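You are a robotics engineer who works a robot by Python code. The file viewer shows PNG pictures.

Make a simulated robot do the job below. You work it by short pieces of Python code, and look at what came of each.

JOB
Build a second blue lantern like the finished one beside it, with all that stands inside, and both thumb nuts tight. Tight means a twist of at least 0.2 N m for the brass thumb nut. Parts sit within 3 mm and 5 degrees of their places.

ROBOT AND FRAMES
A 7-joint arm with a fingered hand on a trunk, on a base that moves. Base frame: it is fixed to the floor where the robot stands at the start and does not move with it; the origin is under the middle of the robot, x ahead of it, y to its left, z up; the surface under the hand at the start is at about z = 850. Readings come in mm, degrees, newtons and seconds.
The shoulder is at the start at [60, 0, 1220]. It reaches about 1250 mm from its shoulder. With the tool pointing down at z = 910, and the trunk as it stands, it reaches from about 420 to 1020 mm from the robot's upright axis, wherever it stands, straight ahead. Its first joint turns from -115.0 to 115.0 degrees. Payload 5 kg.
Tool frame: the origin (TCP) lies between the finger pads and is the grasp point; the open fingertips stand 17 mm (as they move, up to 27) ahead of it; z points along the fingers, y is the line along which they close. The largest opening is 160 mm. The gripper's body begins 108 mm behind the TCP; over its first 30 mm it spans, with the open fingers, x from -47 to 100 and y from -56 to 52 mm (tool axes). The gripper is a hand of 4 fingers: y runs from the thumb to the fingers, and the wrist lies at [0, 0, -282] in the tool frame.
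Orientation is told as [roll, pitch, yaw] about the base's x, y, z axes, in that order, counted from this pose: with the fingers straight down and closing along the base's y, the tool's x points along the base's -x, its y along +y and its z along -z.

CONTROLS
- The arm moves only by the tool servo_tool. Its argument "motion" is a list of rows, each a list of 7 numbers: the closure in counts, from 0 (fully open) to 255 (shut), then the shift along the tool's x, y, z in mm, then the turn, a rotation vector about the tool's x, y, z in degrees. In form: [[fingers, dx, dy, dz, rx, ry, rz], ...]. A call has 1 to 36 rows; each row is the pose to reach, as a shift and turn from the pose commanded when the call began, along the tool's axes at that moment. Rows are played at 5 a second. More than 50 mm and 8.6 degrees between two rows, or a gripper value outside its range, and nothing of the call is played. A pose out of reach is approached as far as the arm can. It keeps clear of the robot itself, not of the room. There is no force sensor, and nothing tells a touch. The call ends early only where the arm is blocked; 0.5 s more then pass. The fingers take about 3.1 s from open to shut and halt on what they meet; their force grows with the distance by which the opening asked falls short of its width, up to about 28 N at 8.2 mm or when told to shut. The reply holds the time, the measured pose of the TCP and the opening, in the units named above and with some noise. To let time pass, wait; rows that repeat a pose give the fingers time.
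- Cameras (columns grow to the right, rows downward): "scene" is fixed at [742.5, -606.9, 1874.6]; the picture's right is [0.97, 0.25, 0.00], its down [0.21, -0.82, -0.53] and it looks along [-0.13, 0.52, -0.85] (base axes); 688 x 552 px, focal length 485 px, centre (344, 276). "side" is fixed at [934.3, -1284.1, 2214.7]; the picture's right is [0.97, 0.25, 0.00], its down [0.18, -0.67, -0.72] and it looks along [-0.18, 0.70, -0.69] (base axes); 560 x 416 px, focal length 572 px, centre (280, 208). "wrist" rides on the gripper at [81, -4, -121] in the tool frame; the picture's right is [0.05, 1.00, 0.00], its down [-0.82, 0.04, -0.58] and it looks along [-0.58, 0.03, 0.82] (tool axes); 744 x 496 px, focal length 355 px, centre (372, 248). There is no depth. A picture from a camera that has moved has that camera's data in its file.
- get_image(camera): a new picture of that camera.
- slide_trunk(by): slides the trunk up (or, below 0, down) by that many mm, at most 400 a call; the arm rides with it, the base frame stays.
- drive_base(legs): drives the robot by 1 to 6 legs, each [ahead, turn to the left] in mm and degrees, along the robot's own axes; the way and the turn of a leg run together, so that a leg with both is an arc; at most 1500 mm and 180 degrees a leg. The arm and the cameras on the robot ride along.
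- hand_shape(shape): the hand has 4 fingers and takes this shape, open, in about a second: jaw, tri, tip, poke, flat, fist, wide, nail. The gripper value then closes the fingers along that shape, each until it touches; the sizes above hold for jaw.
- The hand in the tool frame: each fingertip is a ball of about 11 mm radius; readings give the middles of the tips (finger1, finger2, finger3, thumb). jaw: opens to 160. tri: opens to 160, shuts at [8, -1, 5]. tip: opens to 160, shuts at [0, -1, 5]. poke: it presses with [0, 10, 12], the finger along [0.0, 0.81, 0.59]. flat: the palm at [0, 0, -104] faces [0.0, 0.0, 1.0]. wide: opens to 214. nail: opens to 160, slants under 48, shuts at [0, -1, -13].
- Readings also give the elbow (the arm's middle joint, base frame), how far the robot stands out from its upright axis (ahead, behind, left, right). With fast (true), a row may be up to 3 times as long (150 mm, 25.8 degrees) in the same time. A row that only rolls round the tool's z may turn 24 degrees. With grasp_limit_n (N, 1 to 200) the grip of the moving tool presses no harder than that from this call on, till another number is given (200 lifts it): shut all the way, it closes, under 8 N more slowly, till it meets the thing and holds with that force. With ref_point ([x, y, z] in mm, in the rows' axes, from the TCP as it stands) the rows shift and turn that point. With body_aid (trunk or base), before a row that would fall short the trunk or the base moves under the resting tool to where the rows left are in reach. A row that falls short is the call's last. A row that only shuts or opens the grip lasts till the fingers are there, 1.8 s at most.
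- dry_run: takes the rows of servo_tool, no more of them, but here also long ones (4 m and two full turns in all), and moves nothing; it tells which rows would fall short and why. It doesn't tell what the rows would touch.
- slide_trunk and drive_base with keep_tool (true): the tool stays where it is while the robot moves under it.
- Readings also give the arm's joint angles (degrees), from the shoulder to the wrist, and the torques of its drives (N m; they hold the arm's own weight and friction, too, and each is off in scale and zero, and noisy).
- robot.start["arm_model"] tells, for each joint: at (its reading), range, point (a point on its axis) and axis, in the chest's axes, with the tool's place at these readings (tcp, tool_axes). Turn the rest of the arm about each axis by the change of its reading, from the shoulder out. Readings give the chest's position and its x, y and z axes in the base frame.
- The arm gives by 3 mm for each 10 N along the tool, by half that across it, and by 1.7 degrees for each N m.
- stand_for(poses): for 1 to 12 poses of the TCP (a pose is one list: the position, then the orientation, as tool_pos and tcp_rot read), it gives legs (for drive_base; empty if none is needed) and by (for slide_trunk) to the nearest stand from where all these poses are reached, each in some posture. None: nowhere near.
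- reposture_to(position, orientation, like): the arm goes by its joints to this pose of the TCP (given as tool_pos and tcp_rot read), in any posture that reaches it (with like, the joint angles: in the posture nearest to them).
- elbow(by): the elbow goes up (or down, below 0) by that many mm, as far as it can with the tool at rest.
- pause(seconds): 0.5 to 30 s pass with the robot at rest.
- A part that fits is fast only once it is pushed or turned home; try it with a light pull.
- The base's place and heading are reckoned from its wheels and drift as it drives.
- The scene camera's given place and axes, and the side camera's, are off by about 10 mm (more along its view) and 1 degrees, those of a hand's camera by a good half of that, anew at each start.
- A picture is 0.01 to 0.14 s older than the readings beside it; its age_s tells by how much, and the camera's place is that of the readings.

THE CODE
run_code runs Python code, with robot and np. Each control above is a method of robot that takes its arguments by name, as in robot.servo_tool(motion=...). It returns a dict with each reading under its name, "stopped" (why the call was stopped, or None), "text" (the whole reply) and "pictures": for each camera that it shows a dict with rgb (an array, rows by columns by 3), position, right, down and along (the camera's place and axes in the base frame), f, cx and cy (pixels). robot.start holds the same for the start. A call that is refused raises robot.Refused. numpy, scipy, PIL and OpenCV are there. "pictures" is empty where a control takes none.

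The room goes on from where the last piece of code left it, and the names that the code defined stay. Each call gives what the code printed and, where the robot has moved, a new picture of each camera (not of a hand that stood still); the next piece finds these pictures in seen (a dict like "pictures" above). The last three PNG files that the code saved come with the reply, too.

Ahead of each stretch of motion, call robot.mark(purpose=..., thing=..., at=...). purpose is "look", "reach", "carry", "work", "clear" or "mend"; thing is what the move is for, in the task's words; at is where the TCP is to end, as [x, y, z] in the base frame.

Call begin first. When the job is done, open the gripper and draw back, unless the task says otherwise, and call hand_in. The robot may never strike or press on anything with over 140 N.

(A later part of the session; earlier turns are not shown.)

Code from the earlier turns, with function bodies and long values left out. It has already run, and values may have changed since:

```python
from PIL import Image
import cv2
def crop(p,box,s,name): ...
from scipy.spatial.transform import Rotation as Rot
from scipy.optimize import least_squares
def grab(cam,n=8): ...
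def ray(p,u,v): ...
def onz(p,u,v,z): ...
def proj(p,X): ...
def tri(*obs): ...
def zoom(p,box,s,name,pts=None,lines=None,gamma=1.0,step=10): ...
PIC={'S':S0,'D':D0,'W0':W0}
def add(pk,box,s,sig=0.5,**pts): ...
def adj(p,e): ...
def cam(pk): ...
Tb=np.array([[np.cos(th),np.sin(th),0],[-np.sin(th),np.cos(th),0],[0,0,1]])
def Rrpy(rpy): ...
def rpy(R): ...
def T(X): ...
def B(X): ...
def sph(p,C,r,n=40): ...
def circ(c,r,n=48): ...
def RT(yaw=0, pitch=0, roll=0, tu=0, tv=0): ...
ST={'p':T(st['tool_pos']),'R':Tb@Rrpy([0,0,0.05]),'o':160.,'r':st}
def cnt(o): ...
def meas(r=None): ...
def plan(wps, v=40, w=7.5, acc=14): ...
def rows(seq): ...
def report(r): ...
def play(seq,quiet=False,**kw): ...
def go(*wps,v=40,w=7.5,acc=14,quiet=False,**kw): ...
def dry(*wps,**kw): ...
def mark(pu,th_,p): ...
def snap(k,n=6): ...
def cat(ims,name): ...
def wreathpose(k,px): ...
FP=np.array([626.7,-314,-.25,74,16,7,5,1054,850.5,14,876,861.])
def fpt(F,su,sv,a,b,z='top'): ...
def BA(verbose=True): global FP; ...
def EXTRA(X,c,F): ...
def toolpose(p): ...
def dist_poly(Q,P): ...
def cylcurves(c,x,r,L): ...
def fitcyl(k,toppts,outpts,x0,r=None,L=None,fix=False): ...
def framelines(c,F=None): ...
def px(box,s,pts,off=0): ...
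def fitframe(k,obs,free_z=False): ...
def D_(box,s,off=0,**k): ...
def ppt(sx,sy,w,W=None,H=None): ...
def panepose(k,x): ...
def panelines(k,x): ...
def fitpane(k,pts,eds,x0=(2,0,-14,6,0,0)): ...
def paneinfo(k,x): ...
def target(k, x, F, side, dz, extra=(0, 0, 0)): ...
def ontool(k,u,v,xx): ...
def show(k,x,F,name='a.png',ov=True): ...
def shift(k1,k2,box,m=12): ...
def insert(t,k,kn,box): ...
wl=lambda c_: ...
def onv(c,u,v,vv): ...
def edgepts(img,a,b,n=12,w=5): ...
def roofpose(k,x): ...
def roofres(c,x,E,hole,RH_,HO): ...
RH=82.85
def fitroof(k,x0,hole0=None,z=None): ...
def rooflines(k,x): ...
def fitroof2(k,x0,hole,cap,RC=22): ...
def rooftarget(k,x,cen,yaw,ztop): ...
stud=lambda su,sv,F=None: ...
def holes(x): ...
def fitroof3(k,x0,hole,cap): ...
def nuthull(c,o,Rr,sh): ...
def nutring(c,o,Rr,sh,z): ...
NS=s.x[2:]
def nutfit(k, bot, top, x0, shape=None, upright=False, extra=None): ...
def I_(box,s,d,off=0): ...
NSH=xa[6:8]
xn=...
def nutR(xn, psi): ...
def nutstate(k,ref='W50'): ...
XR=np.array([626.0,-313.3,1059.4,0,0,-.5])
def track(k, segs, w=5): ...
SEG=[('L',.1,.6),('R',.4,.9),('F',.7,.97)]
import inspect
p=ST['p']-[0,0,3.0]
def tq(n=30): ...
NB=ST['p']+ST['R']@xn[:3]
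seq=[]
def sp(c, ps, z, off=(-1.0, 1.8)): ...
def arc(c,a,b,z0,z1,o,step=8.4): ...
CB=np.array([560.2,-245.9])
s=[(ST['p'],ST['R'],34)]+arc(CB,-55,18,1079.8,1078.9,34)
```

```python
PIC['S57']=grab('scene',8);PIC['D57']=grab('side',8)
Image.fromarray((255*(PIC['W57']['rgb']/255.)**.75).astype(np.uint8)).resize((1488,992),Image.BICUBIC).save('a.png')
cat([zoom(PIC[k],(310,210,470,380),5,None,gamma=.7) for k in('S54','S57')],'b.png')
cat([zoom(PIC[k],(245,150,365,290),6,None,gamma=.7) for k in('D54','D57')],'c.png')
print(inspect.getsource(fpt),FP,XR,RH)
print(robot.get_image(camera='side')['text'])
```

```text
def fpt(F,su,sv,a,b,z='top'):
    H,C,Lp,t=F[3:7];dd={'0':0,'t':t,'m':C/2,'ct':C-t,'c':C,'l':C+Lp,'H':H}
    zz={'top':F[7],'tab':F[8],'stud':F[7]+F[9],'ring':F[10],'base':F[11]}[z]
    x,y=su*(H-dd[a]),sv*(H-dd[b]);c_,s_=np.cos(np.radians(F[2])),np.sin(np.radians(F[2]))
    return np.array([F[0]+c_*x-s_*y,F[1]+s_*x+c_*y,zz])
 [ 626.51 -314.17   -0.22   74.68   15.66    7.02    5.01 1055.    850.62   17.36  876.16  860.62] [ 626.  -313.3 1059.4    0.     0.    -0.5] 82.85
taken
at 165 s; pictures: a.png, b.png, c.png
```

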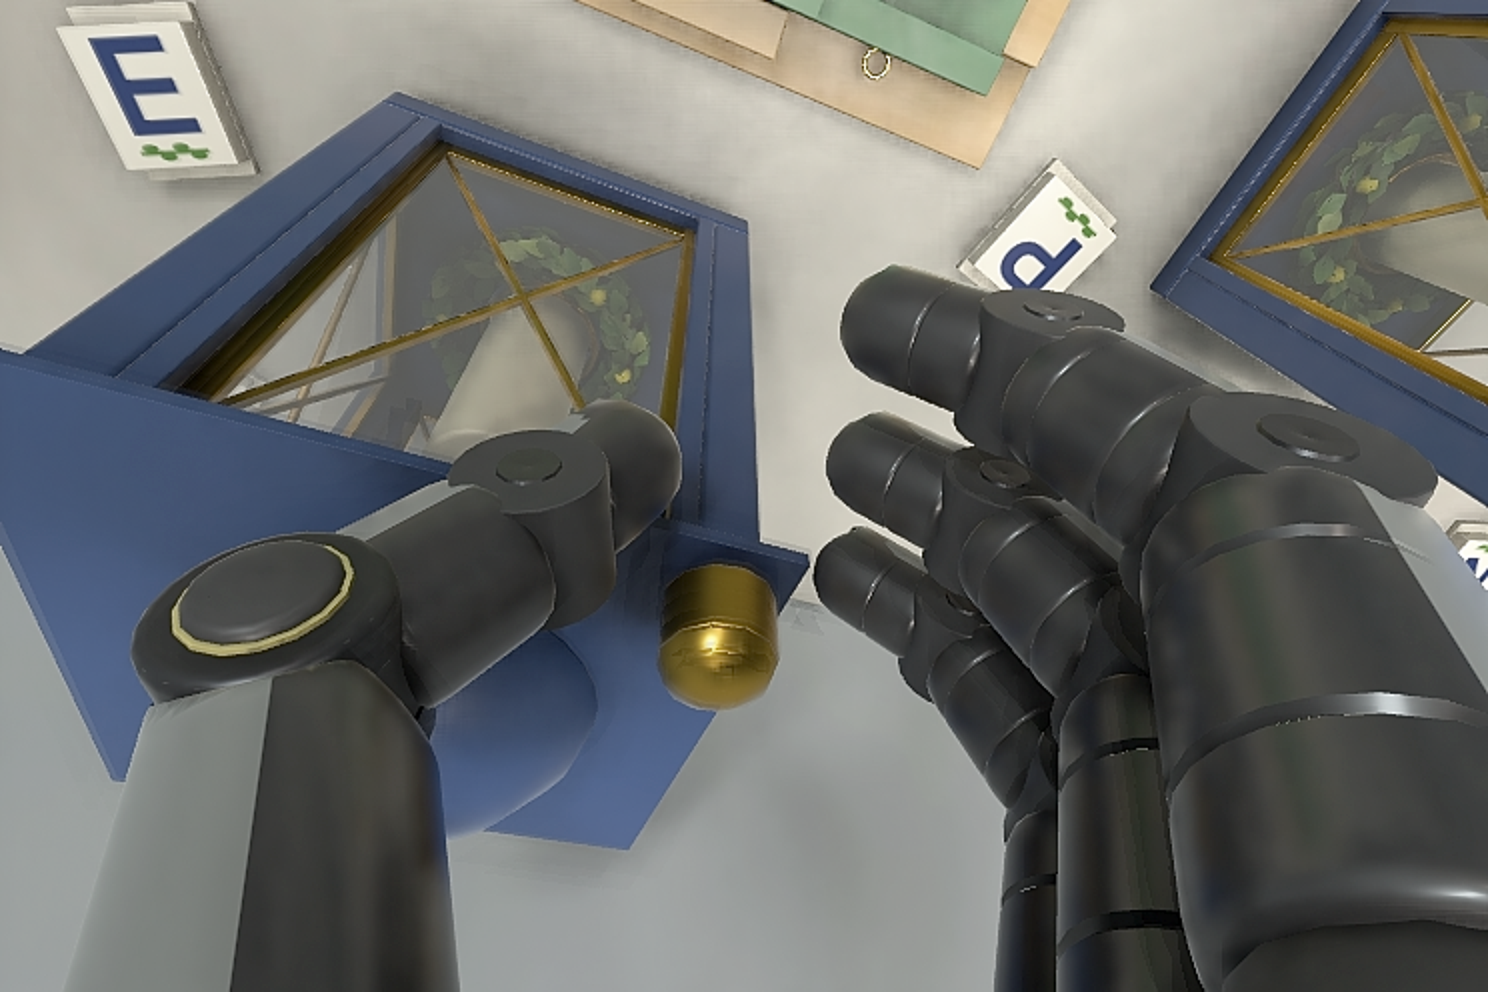

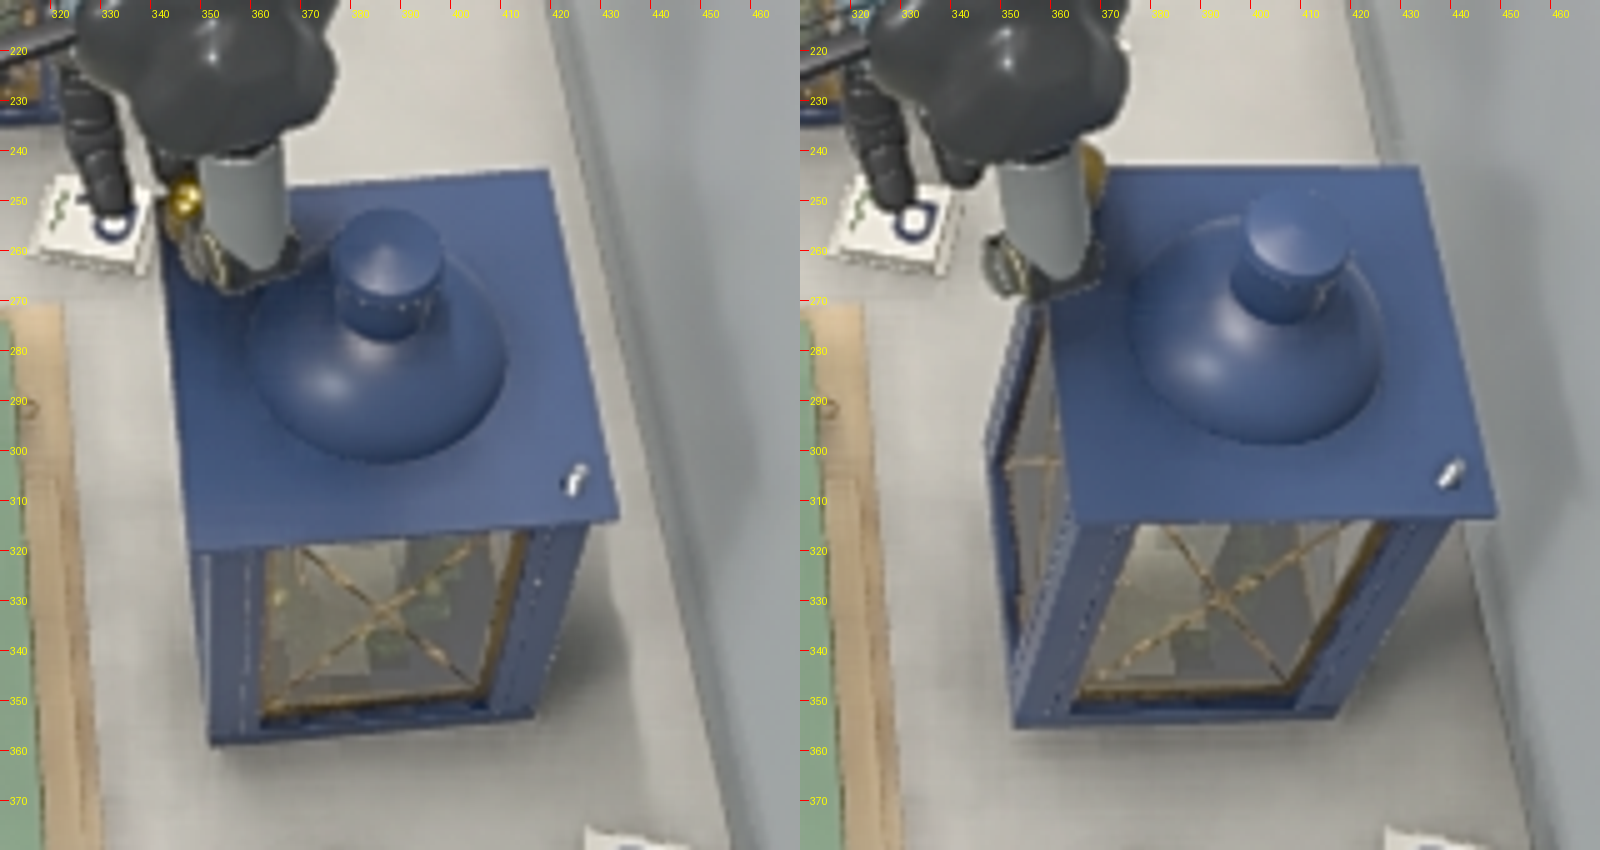

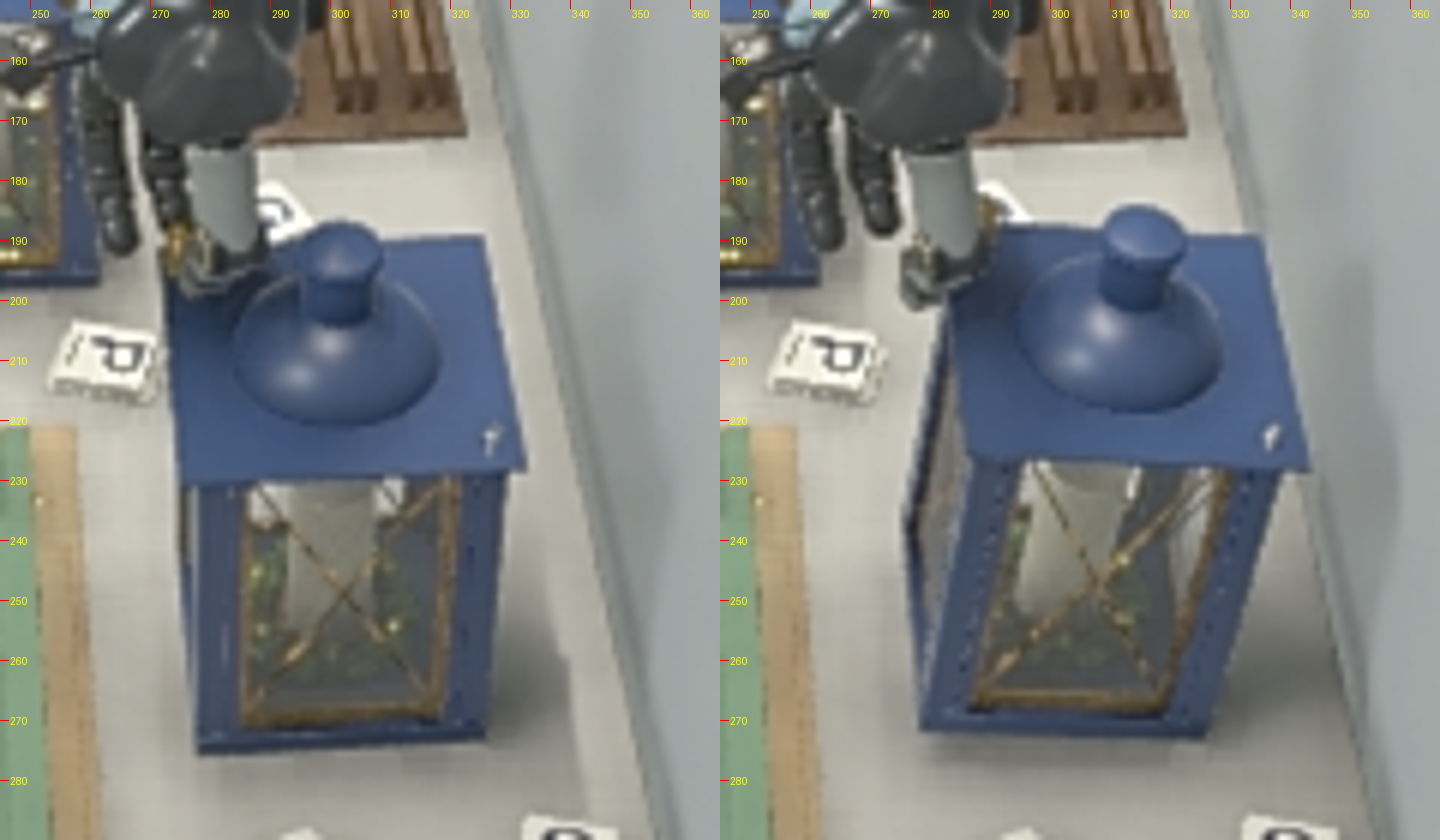

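```python
def roofc(su,sv,dz=0): return XR[:3]+Rot.from_euler('z',XR[5],degrees=True).apply([su*RH,sv*RH,dz])
PV=np.array([626.5+74.68,-314.2,850.7])
def mv(x,q): return PV+x[:3]+Rot.from_rotvec(np.radians(x[3:6])).apply(q-PV)
obs=[('S57',roofc(1,1),(433.6,243.6),(419.6,244)),('S57',roofc(1,-1),(449.4,313.2),(433.8,313.4)),('S57',roofc(-1,-1),(364.8,314.0),(348,319.8)),
('S57',fpt(FP,1,-1,'0','0','tab'),(417,353.8),(416.6,353.6)),('S57',fpt(FP,-1,-1,'0','0','tab'),(352.8,355.8),(351.8,359.8)),
('W57',roofc(-1,1),(404.5,282.5),None),('W57',roofc(1,1),(314.5,425),None),('W57',roofc(1,-1),(56.5,389.5),None),('W57',fpt(FP,-1,-1,'0','0','tab'),(197.5,46.5),None),('W57',fpt(FP,-1,1,'0','0','tab'),(373.5,110),None)]
def f(x):
    r=[]
    for k,q,a,b in obs:
        c=cam(k);off=0 if b is None else np.array(b)-proj(c,B(q))
        r+=list((proj(c,B(mv(x,q)))+off-a)*(2 if k[0]=='S' else 1))
    return np.array(r)
s=least_squares(f,[0,0,0,0,8,0]);XT=s.x;print(XT,np.round(s.fun,1))
p,R=toolpose(PIC['W57']);print(p)
for q in[roofc(-1,1),roofc(-1,0),roofc(-1,1,-4.4),np.r_[559.8,-247.5,1063]]:print(mv(XT,q),R.T@(mv(XT,q)-p))
for t in ST['r']['fingertips']:print('tip',p+R@t)
```

```text
[ 2.23  1.71 -0.96  0.39  7.81  0.32] [-0.1  0.2 -0.1 -0.5  1.1  0.3  1.  -1.5  1.6  0.4  1.   0.2 -0.5 -0.5 -0.6 -1.  -0.8 -1.2  1.   0.2]
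[ 557.28 -252.33 1080.08]
[ 575.5  -230.33 1078.48] [-23.98  15.43   2.34]
[ 575.21 -313.18 1077.98] [  1.16 -63.45  -0.87]
[ 574.9  -230.3  1074.12] [-23.42  15.43   6.7 ]
[ 591.85 -248.02 1079.76] [-34.28  -6.27   0.06]
tip [ 520.95 -235.81 1075.2 ]
tip [ 548.62 -225.46 1075.89]
tip [ 576.49 -216.39 1076.03]
tip [ 564.91 -276.57 1075.49]
at 165 s; pictures: none, as the robot has not moved
```

```python
e0=roofc(-1,0,-2);E=lambda th:PV+Rot.from_euler('y',th,degrees=True).apply(e0-PV)
p0=ST['p'].copy();ths=[7.7,7.1,6.2,5.3,4.4,3.6,2.8,2.1,1.5,1.0,.5,0,-.5]
seq=[]
for th in ths:
    w=(8.1-th)/8.1;seq.append((p0+E(th)-E(8.1)+np.array([-3.,0.5,3.])*min(w,1),ST['R'],34))
seq.append((seq[-1][0]+[-2.5,0,0],ST['R'],34))
print(np.array([s[0] for s in seq]))
mark('mend','blue lantern',seq[-1][0])
play(seq)
snap('W58');PIC['S58']=grab('scene',8);PIC['D58']=grab('side',8);print(ST['r']['fingertips'])
Image.fromarray((255*(PIC['W58']['rgb']/255.)**.75).astype(np.uint8)).resize((1488,992),Image.BICUBIC).save('a.png')
cat([zoom(PIC[k],(310,210,470,380),5,None,gamma=.7) for k in('S54','S58')],'b.png')
cat([zoom(PIC[k],(245,150,365,290),6,None,gamma=.7) for k in('D54','D58')],'c.png')
```

```text
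[[ 558.39 -248.87 1078.15]
 [ 555.81 -248.83 1077.01]
 [ 551.96 -248.78 1075.26]
 [ 548.15 -248.72 1073.45]
 [ 544.37 -248.67 1071.58]
 [ 541.04 -248.62 1069.88]
 [ 537.74 -248.57 1068.13]
 [ 534.88 -248.52 1066.57]
 [ 532.44 -248.49 1065.21]
 [ 530.42 -248.46 1064.05]
 [ 528.42 -248.43 1062.88]
 [ 526.42 -248.39 1061.7 ]
 [ 524.62 -248.39 1060.31]
 [ 522.12 -248.39 1060.31]]
t 168.0 pos [ 521.55 -249.92 1060.3 ] err [-0.57 -1.52 -0.01] rerr [-0.03 -0.22 -0.1 ] open 35.0 stopped None
   q [-11.9, 21.1, -23.8, 121.9, 15.7, 41.9, -149.6] tau [0.35, -34.58, -4.69, -15.07, -0.26, 0.62, 0.05]
[[29.7, 26.4, 6.1], [0.2, 28.0, 5.5], [-29.1, 28.3, 5.4], [0.1, -34.8, 5.2]]
at 168 s; pictures: scene, wrist, side, a.png, b.png, c.png
```

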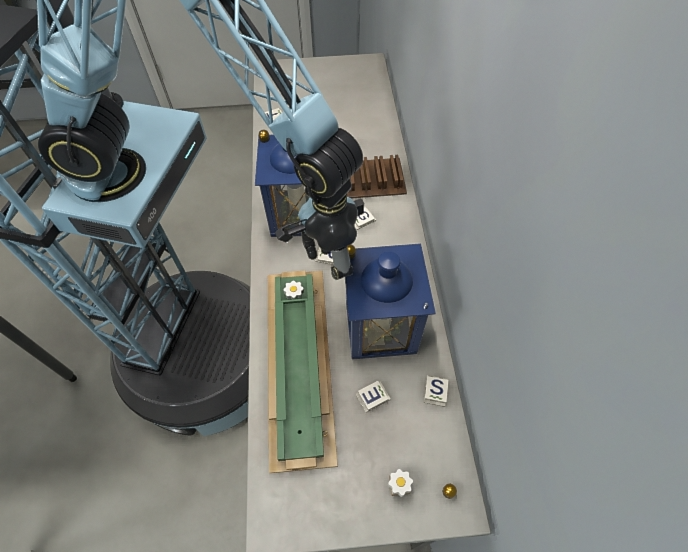

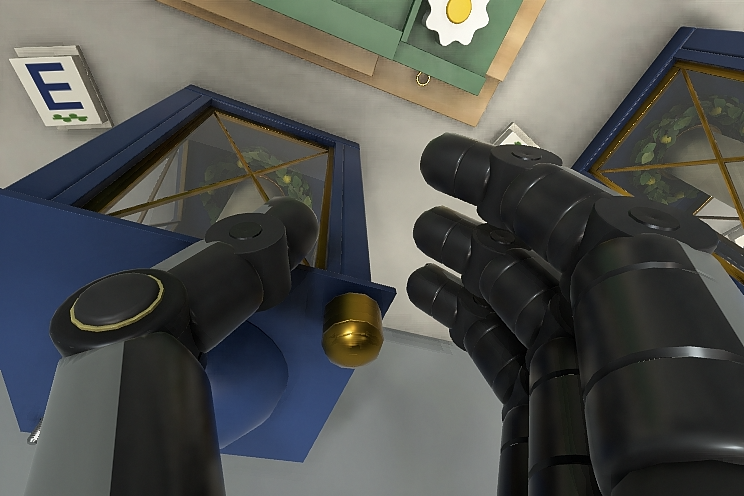

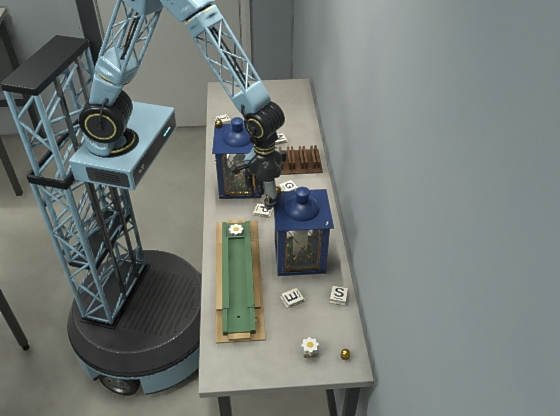

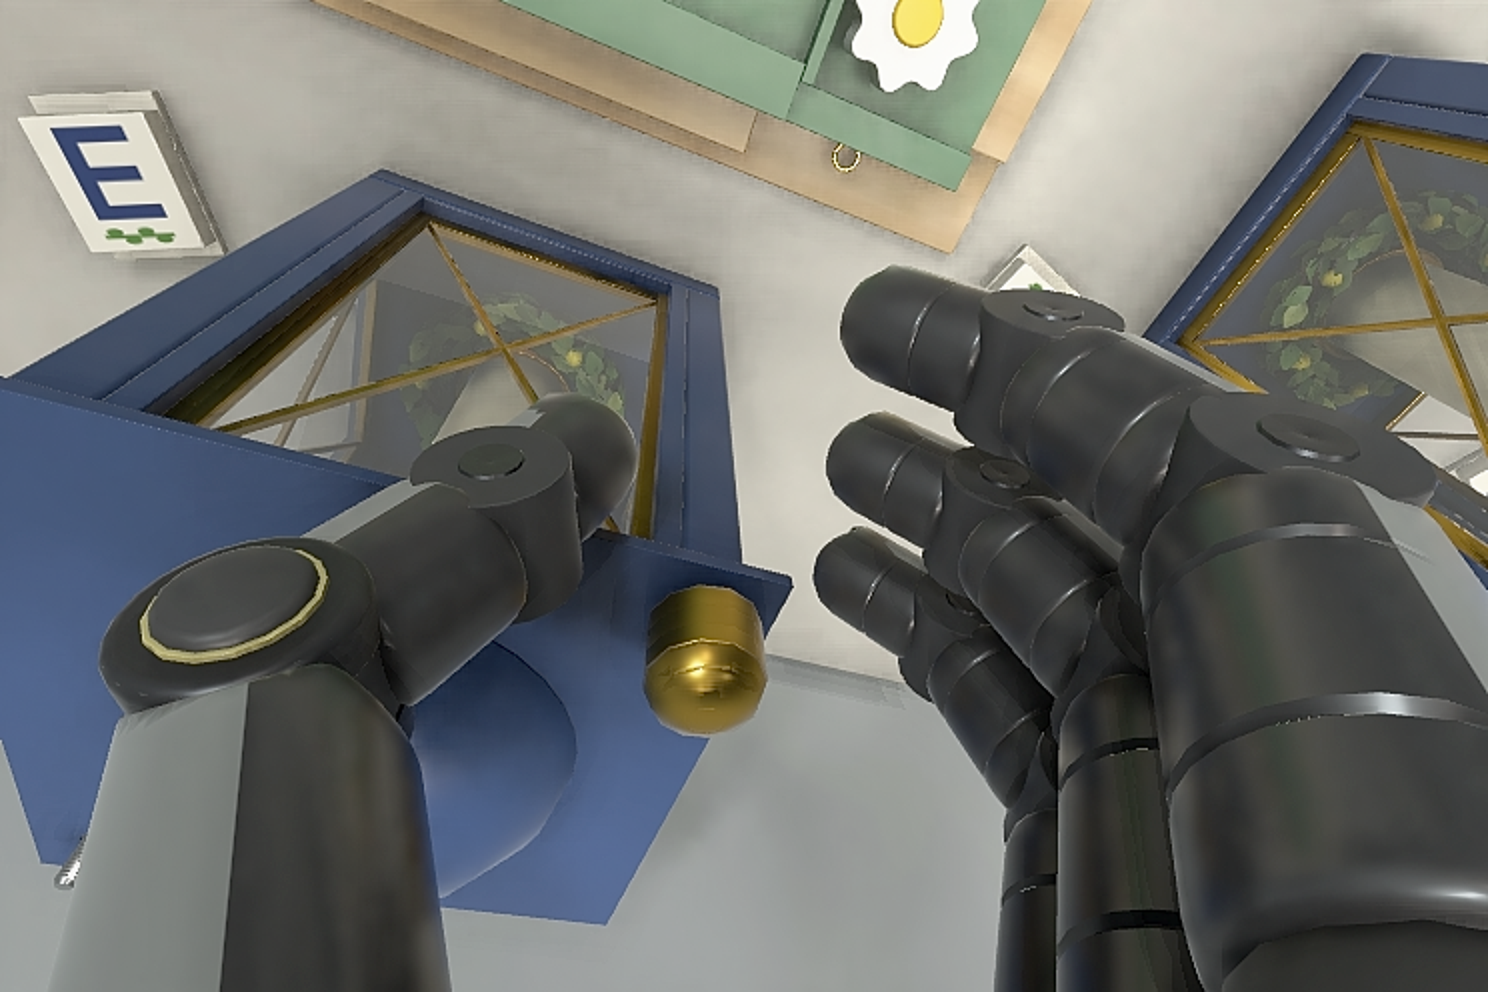

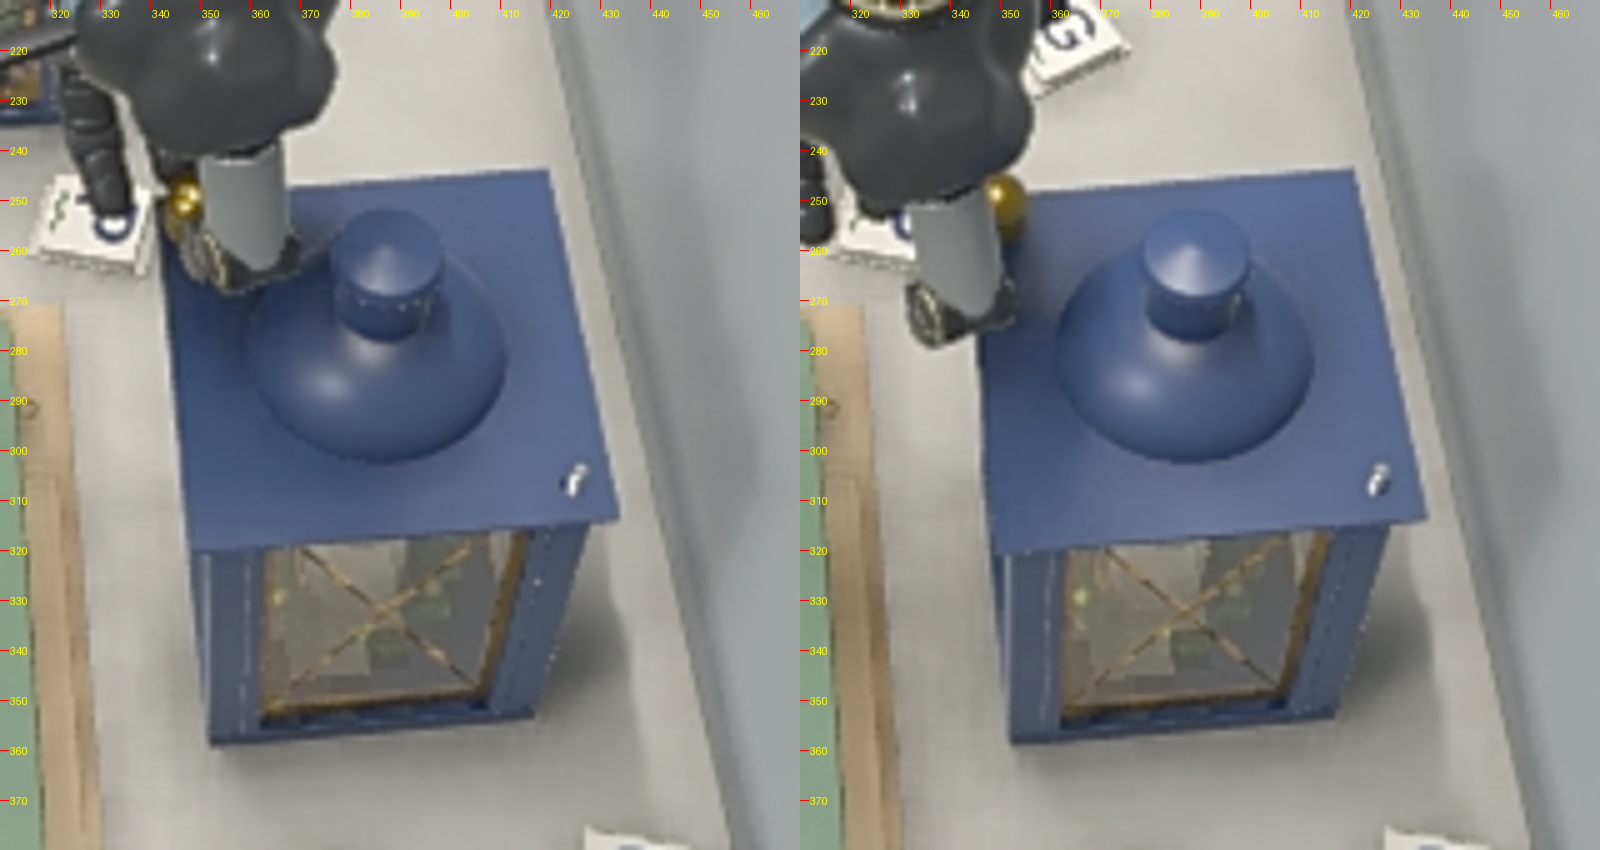

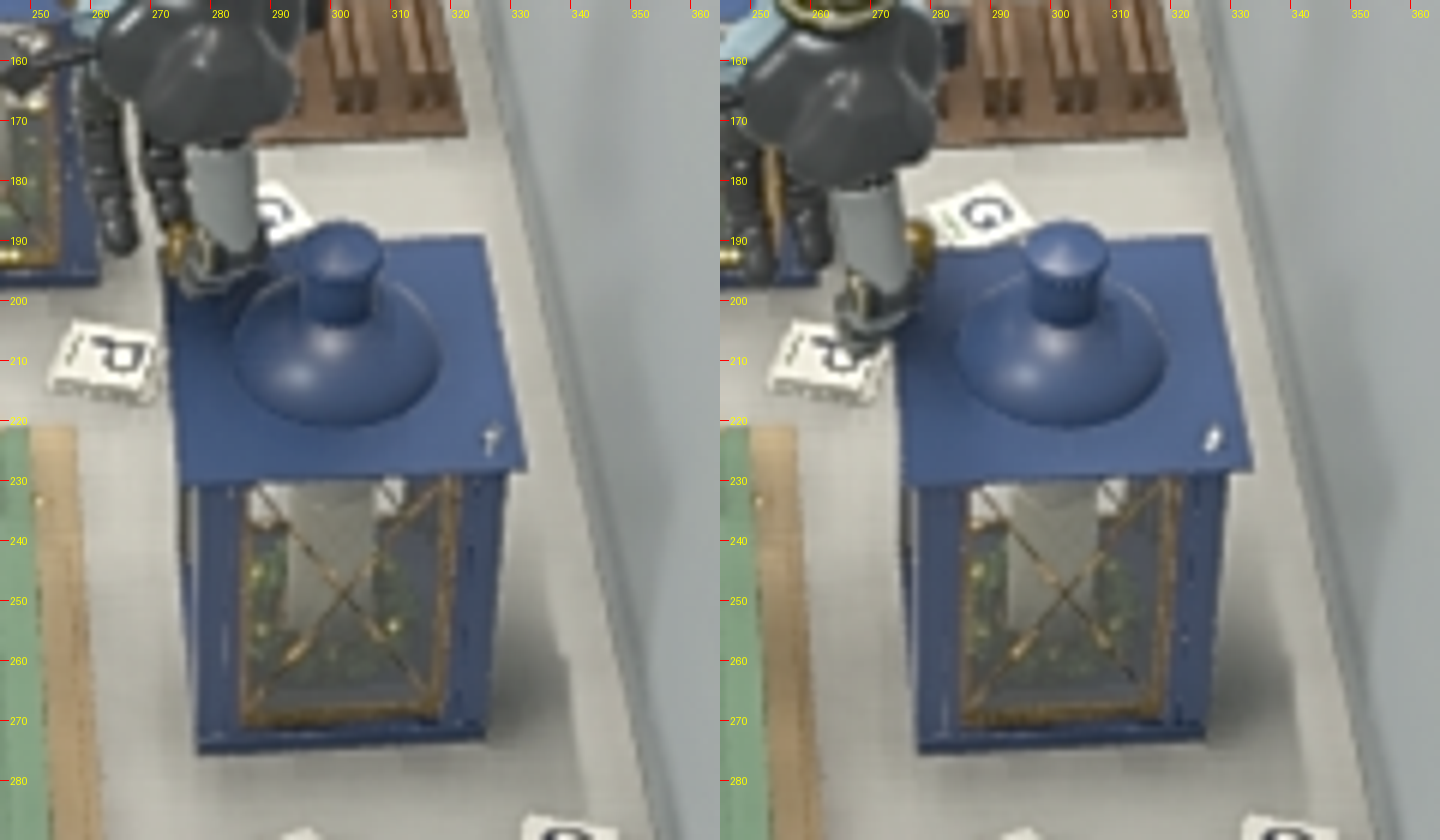

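```python
zoom(PIC['W58'],(290,255,410,380),9,'a.png',gamma=.55)
def sshift(k1,k2,box,m=5):
    g=lambda k:cv2.resize(cv2.cvtColor(PIC[k]['rgb'],cv2.COLOR_RGB2GRAY).astype(np.float32),None,fx=8,fy=8,interpolation=cv2.INTER_CUBIC)
    b_=[8*x for x in box];m*=8
    a=g(k1)[b_[1]:b_[3],b_[0]:b_[2]];b=g(k2)[b_[1]-m:b_[3]+m,b_[0]-m:b_[2]+m]
    s=cv2.matchTemplate(b,a,cv2.TM_CCOEFF_NORMED);j,i=np.unravel_index(s.argmax(),s.shape);return (i-m)/8,(j-m)/8,round(float(s.max()),3)
for n,b in dict(FLroof=(410,238,426,252),FRroof=(428,306,440,318),NRroof=(343,312,351,321),stud=(421,300,430,311),knob=(374,250,402,280),baseNR=(346,350,360,364),baseFR=(410,346,422,358),pane=(365,325,405,350),tile=(425,375,450,405)).items():print(n,sshift('S54','S58',b))
c=cam('S58');print('px/mm',proj(c,B(roofc(1,1)+[1,0,0]))-proj(c,B(roofc(1,1))),proj(c,B(roofc(1,1)+[0,1,0]))-proj(c,B(roofc(1,1))))
```

```text
FLroof (np.float64(1.0), np.float64(0.0), 0.983)
FRroof (np.float64(1.375), np.float64(0.0), 0.966)
NRroof (np.float64(0.0), np.float64(-3.0), 0.994)
stud (np.float64(0.125), np.float64(0.0), 0.957)
knob (np.float64(0.75), np.float64(-0.125), 0.86)
baseNR (np.float64(0.125), np.float64(-0.125), 0.994)
baseFR (np.float64(0.125), np.float64(0.0), 0.996)
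pane (np.float64(0.25), np.float64(-0.125), 0.916)
tile (np.float64(0.0), np.float64(0.0), 0.999)
px/mm [ 0.47 -0.04] [-0.08 -0.38]
at 168 s; pictures: a.png
```

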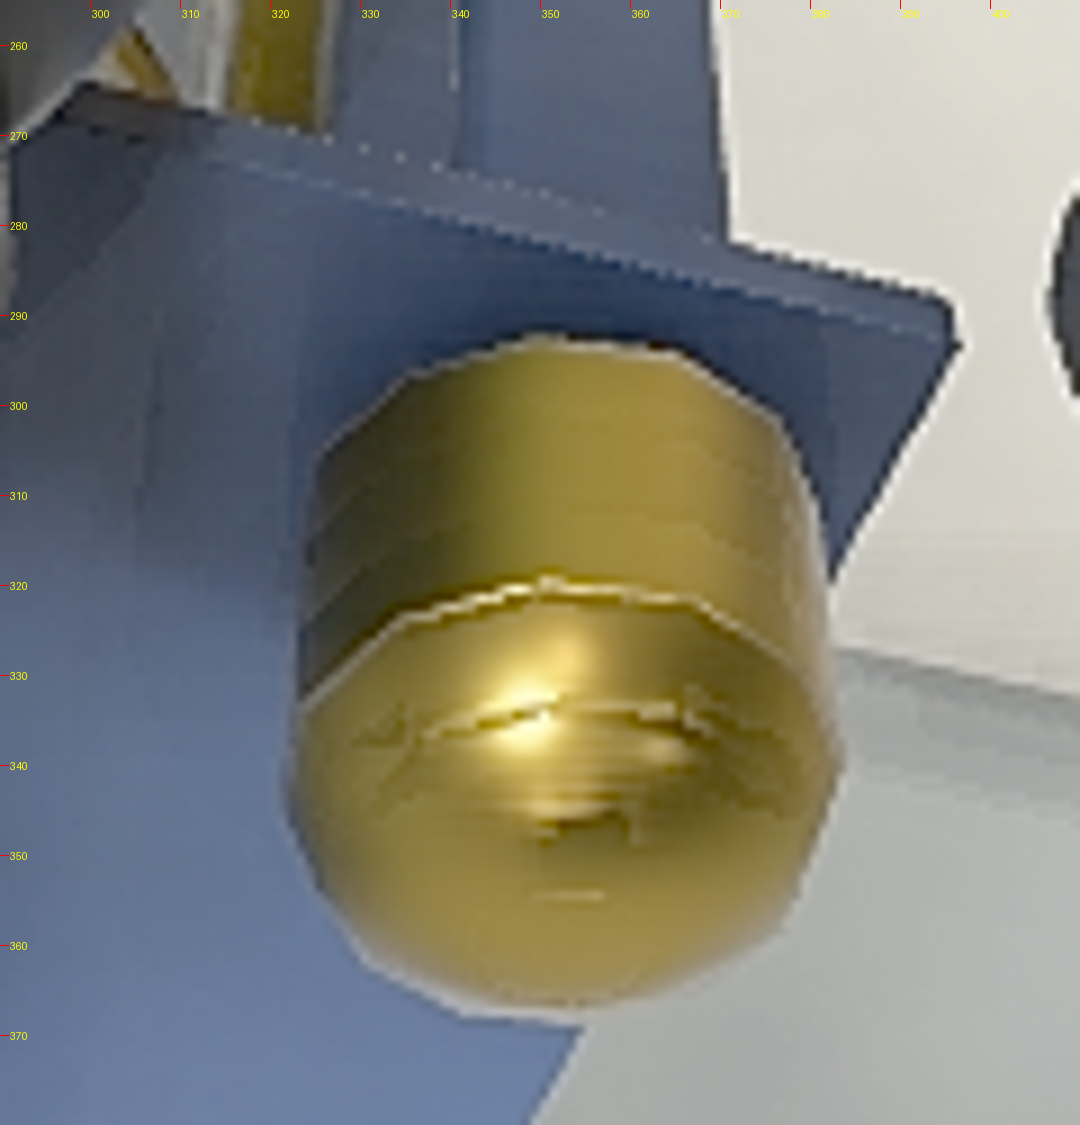

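```python
bot={-2:(325.3,305.5),-1:(335,297),0:(349.5,292.2),1:(365,294),2:(376.5,301.5)};top={-2:(323.3,333.3),-1:(334.3,324),0:(350.5,319.8),1:(367,321.7),2:(379,329.5)}
x58,L=nutfit('W58',bot,top,[-36,-12,-2,3,0,0],NSH,upright=True)
x58b,L=nutfit('W58',bot,top,[-36,-12,-2,3,0,0],None,upright=True,extra=lambda x,p,R:((p+R@x[:3])[:2]-[560,-247.5])/.5)
c=cam('W58')
def rpts(X): 
    Rr=Rot.from_euler('z',X[5],degrees=True);return np.array([X[:3]+Rr.apply([a*RH,b*RH,0]) for a,b in[(-1,-1),(-1,1),(1,1),(1,-1),(-1,-1)]])
Ls=[proj(c,B(rpts(XR)))]+[proj(c,B(np.array([fpt(FP,-1,sv,'0',b,z) for z in('tab','top')]))) for sv in(1,-1) for b in('0','c')]+[proj(c,B(np.array([fpt(FP,-1,sv,'0','0','tab') for sv in(1,-1)])))]
zoom(PIC['W58'],(0,60,420,480),3,'a.png',gamma=.6,lines=Ls+L,step=50)
print(NS,NSH,toolpose(PIC['W58'])[0])
```

```text
W58 nut [-40.64  -7.89  -1.33   2.91   0.17  10.02  13.36  15.88] sd [0.75 0.13 0.72 0.02 0.02 0.64] max 1.7119883982179829 
   base [ 563.67 -245.78 1061.76] up [0. 0.]
W58 nut [-36.64  -7.85  -4.99   2.91   0.17  10.15  12.83  15.66] sd [0.53 0.11 0.54 0.02 0.02 0.56] max 1.2121956725638938 
   base [ 559.9  -247.15 1065.4 ] up [-0.  0.]
Traceback (most recent call last):
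  File "code93", line 7, in <module>
    Ls=[proj(c,B(rpts(XR)))]+[proj(c,B(np.array([fpt(FP,-1,sv,'0',b,z) for z in('tab','top')]))) for sv in(1,-1) for b in('0','c')]+[proj(c,B(np.array([fpt(FP,-1,sv,'0','0','tab') for sv in(1,-1)])))]
               ~^^^^^^^^^^
  File "code9", line 3, in B
    def B(X): return Tb.T@np.asarray(X,float)
                     ~~~~^~~~~~~~~~~~~~~~~~~~
ValueError: matmul: Input operand 1 has a mismatch in its core dimension 0, with gufunc signature (n?,k),(k,m?)->(n?,m?) (size 5 is different from 3)
at 168 s; pictures: none, as the robot has not moved
```

```python
PJ=lambda c,Q:proj(c,np.asarray(Q,float)@Tb)
Ls=[PJ(c,rpts(XR))]+[PJ(c,[fpt(FP,-1,sv,'0',b,z) for z in('tab','top')]) for sv in(1,-1) for b in('0','c')]+[PJ(c,[fpt(FP,-1,sv,'0','0','tab') for sv in(1,-1)])]
zoom(PIC['W58'],(0,60,420,480),3,'a.png',gamma=.6,lines=Ls+L,step=50)
print(NS,NSH,toolpose(PIC['W58'])[0],PIC['W58']['pose'][0])
```

```text
[12.44 15.42  9.53] [13.37 15.88] [ 522.57 -250.8  1060.71] [ 521.55 -249.92 1060.3 ]
at 168 s; pictures: a.png
```

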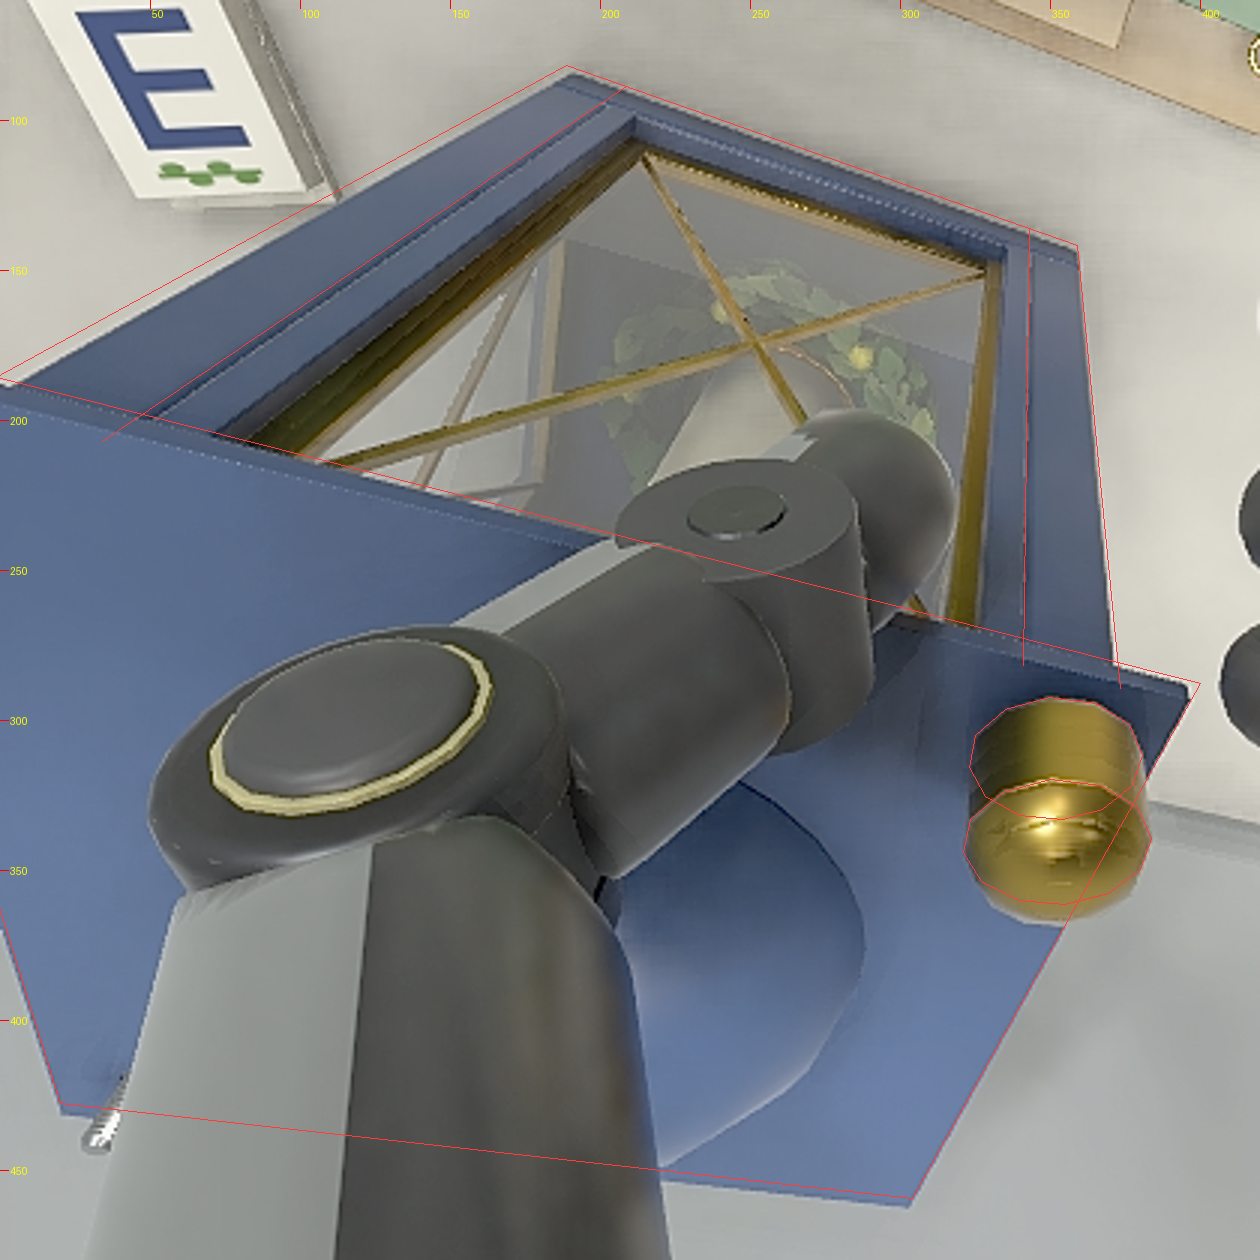

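```python
im=PIC['W58']['rgb'];c=cam('W58');pc=T(c['position'])
def ld(a,b,Q):
    n=np.array([a[1]-b[1],b[0]-a[0]]);n/=np.linalg.norm(n);return list((np.asarray(Q)-a)@n)
EP=dict(nr=edgepts(im,(20,179.5),(180,90),10,3),nl=edgepts(im,(360,155),(370.5,275),10,3),rf=edgepts(im,(225,454.5),(298,462),8,3),rl=edgepts(im,(307,456),(350,375),8,3),rr=edgepts(im,(2,375),(18,424),6,3),bs=edgepts(im,(200,87.5),(350,140.5),8,2))
def nutV(o,yaw,sh,i,z):
    a=np.radians(yaw-15+30*i);return o+np.array([-sh[0]*np.cos(a),sh[0]*np.sin(a),z*sh[1]])
def f(x):
    P=lambda Q:PJ(c,Rot.from_rotvec(np.radians(x[3:6])).apply(np.asarray(Q,float)-pc)+pc+x[:3])
    r=[];r+=list(P(fpt(FP,-1,-1,'0','0','tab'))-(190.3,84.3));r+=list(P(fpt(FP,-1,1,'0','0','tab'))-(359,144))
    r+=ld(*P([fpt(FP,-1,-1,'0','0',z) for z in('tab','top')]),EP['nr']);r+=ld(*P([fpt(FP,-1,1,'0','0',z) for z in('tab','top')]),EP['nl'])
    r+=list(P(fpt(FP,1,-1,'m','m','stud'))-(32.3,440))
    X=np.r_[FP[:2]+x[6:8],1059.4,0,0,FP[2]+x[8]];C=P(rpts(X))
    r+=ld(C[2],C[3],EP['rf'])+ld(C[1],C[2],EP['rl'])+ld(C[3],C[4],EP['rr'])+list(C[1]-(397,293.3))+ld(C[0],C[1],[(0,191.7),(325,274.5)])
    o=np.r_[fpt(FP,-1,1,'m','m','stud')[:2],1059.4+x[9]]
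    for z,d in((0,bot),(1,top)):
        for i,q in d.items():r+=list(P(nutV(o,x[10],x[11:13],i,z))-q)
    return np.r_[np.array(r)/.5,x[:3]/1.5,x[3:6]/.4]
s=least_squares(f,np.r_[np.zeros(9),3,-8,13,15.7],loss='soft_l1');sd=np.sqrt(np.diag(np.linalg.pinv(s.jac.T@s.jac)));print(s.x,'\n',sd,np.abs(s.fun).max())
```

```text
[ 1.36  0.42 -0.23  0.09 -0.2  -0.09  0.69  0.47 -0.3   3.95 -7.42 13.03 16.  ] 
 [0.29 0.4  0.36 0.06 0.07 0.13 0.3  0.15 0.19 0.44 0.63 0.11 0.23] 7.702132991690291
at 168 s; pictures: none, as the robot has not moved
```

```python
CB=np.array([560.5,-245.9]);pG=np.r_[CB,1080.5]
mark('reach','thumb nut',pG)
go(dict(p=ST['p']+[-2,0,27],r=8),dict(p=np.r_[CB-[6,-0.5],1086],R=RT(18),r=5),dict(p=pG,v=4),v=14,acc=5)
snap('W59');print(ST['r']['fingertips'])
zoom(PIC['W59'],(300,140,460,290),7,'a.png',gamma=.65)
```

```text
t 170.3 pos [ 560.7  -246.79 1079.5 ] err [ 0.2  -0.89 -1.  ] rerr [ 0.25  0.19 -0.1 ] open 34.2 stopped None
   q [-16.0, 21.7, -25.3, 117.7, 13.4, 43.6, -144.5] tau [1.17, -35.88, -5.62, -14.99, -0.45, 0.55, 0.1]
[[29.7, 26.4, 6.1], [0.6, 27.1, 5.8], [-29.1, 28.3, 5.4], [-0.1, -30.1, 4.5]]
at 170 s; pictures: scene, wrist, side, a.png
```

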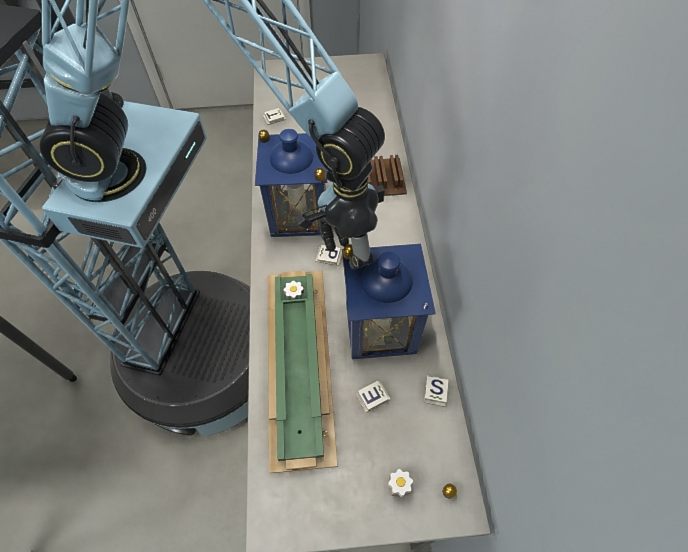

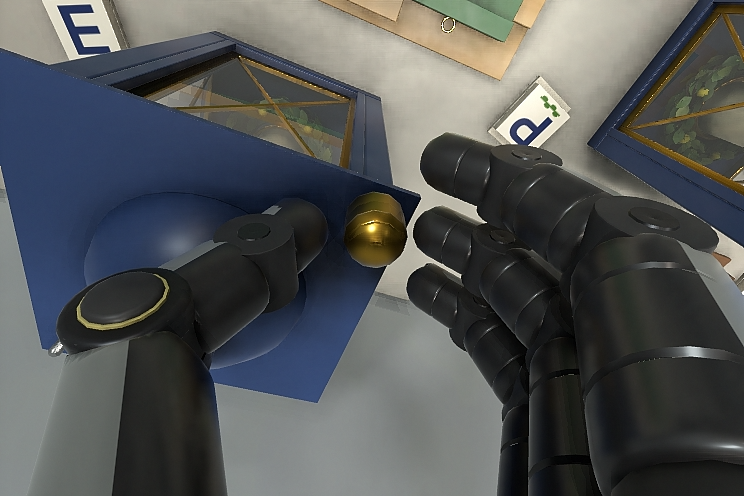

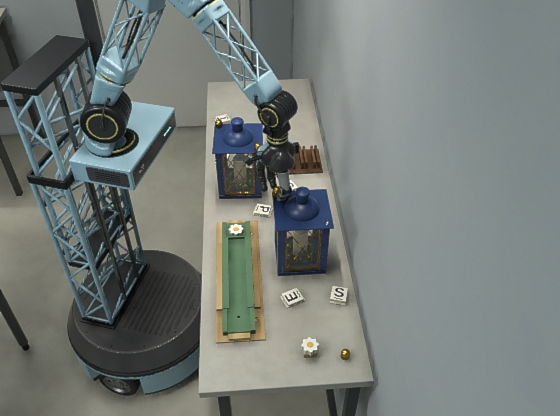

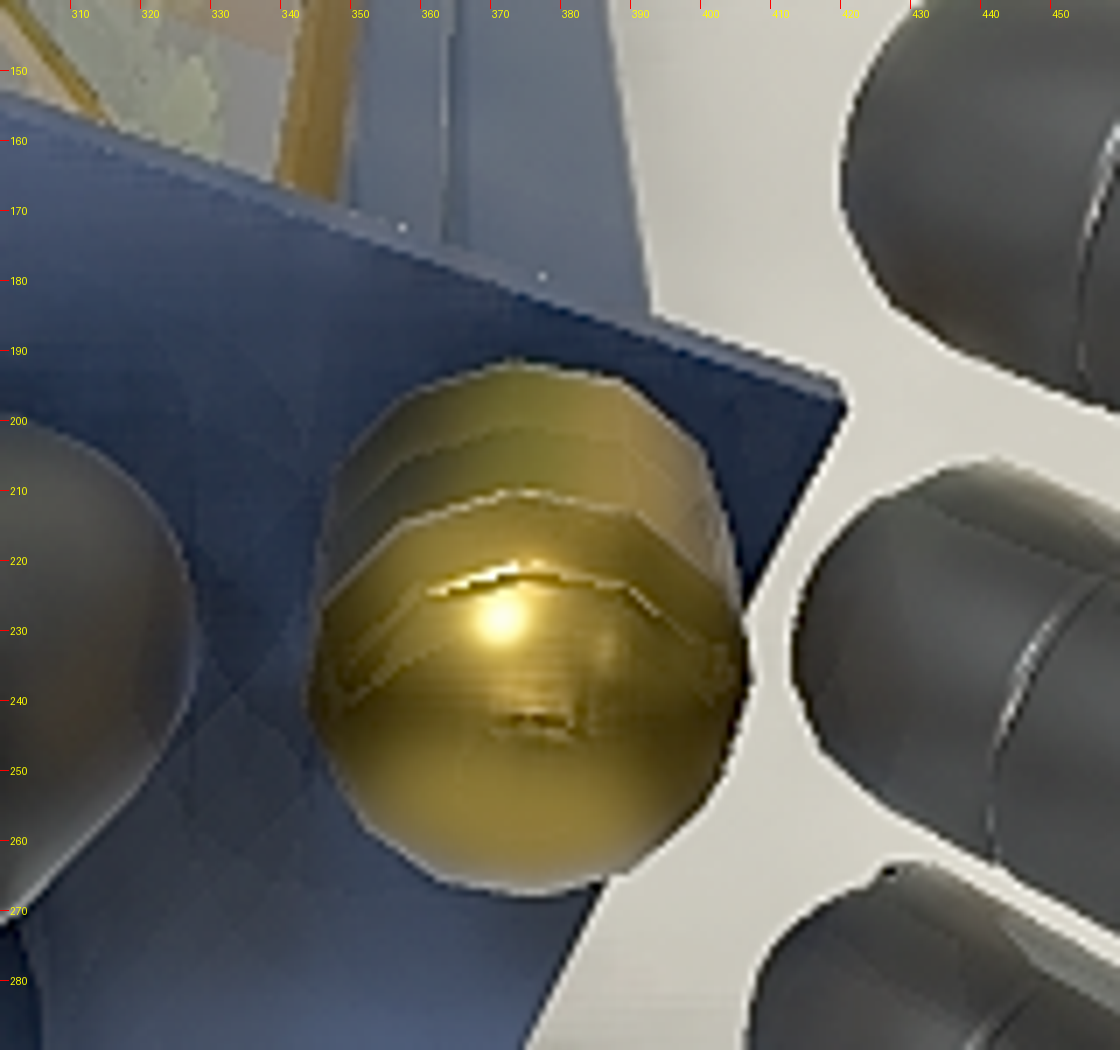

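```python
mark('work','thumb nut',pG)
play([(pG,RT(18),21)])
snap('W60');print(ST['r']['fingertips'],sshift('W59','W60',(380,165,396,190),8),sshift('W59','W60',(350,188,402,205),8))
zoom(PIC['W60'],(300,140,460,290),7,'a.png',gamma=.65)
```

```text
t 171.6 pos [ 559.8  -248.17 1080.8 ] err [-0.7  -2.27  0.3 ] rerr [ 0.25  0.19 -0.2 ] open 22.5 stopped None
   q [-15.9, 21.7, -25.3, 117.7, 13.5, 43.6, -144.6] tau [-0.48, -35.22, -5.44, -14.85, -0.17, 1.03, 0.25]
[[29.3, 17.7, 4.8], [0.2, 22.6, 5.6], [-30.5, 16.0, 4.8], [0.2, -20.5, 3.1]] (np.float64(0.625), np.float64(1.5), 0.86) (np.float64(1.25), np.float64(1.5), 0.96)
at 172 s; pictures: scene, wrist, side, a.png
```

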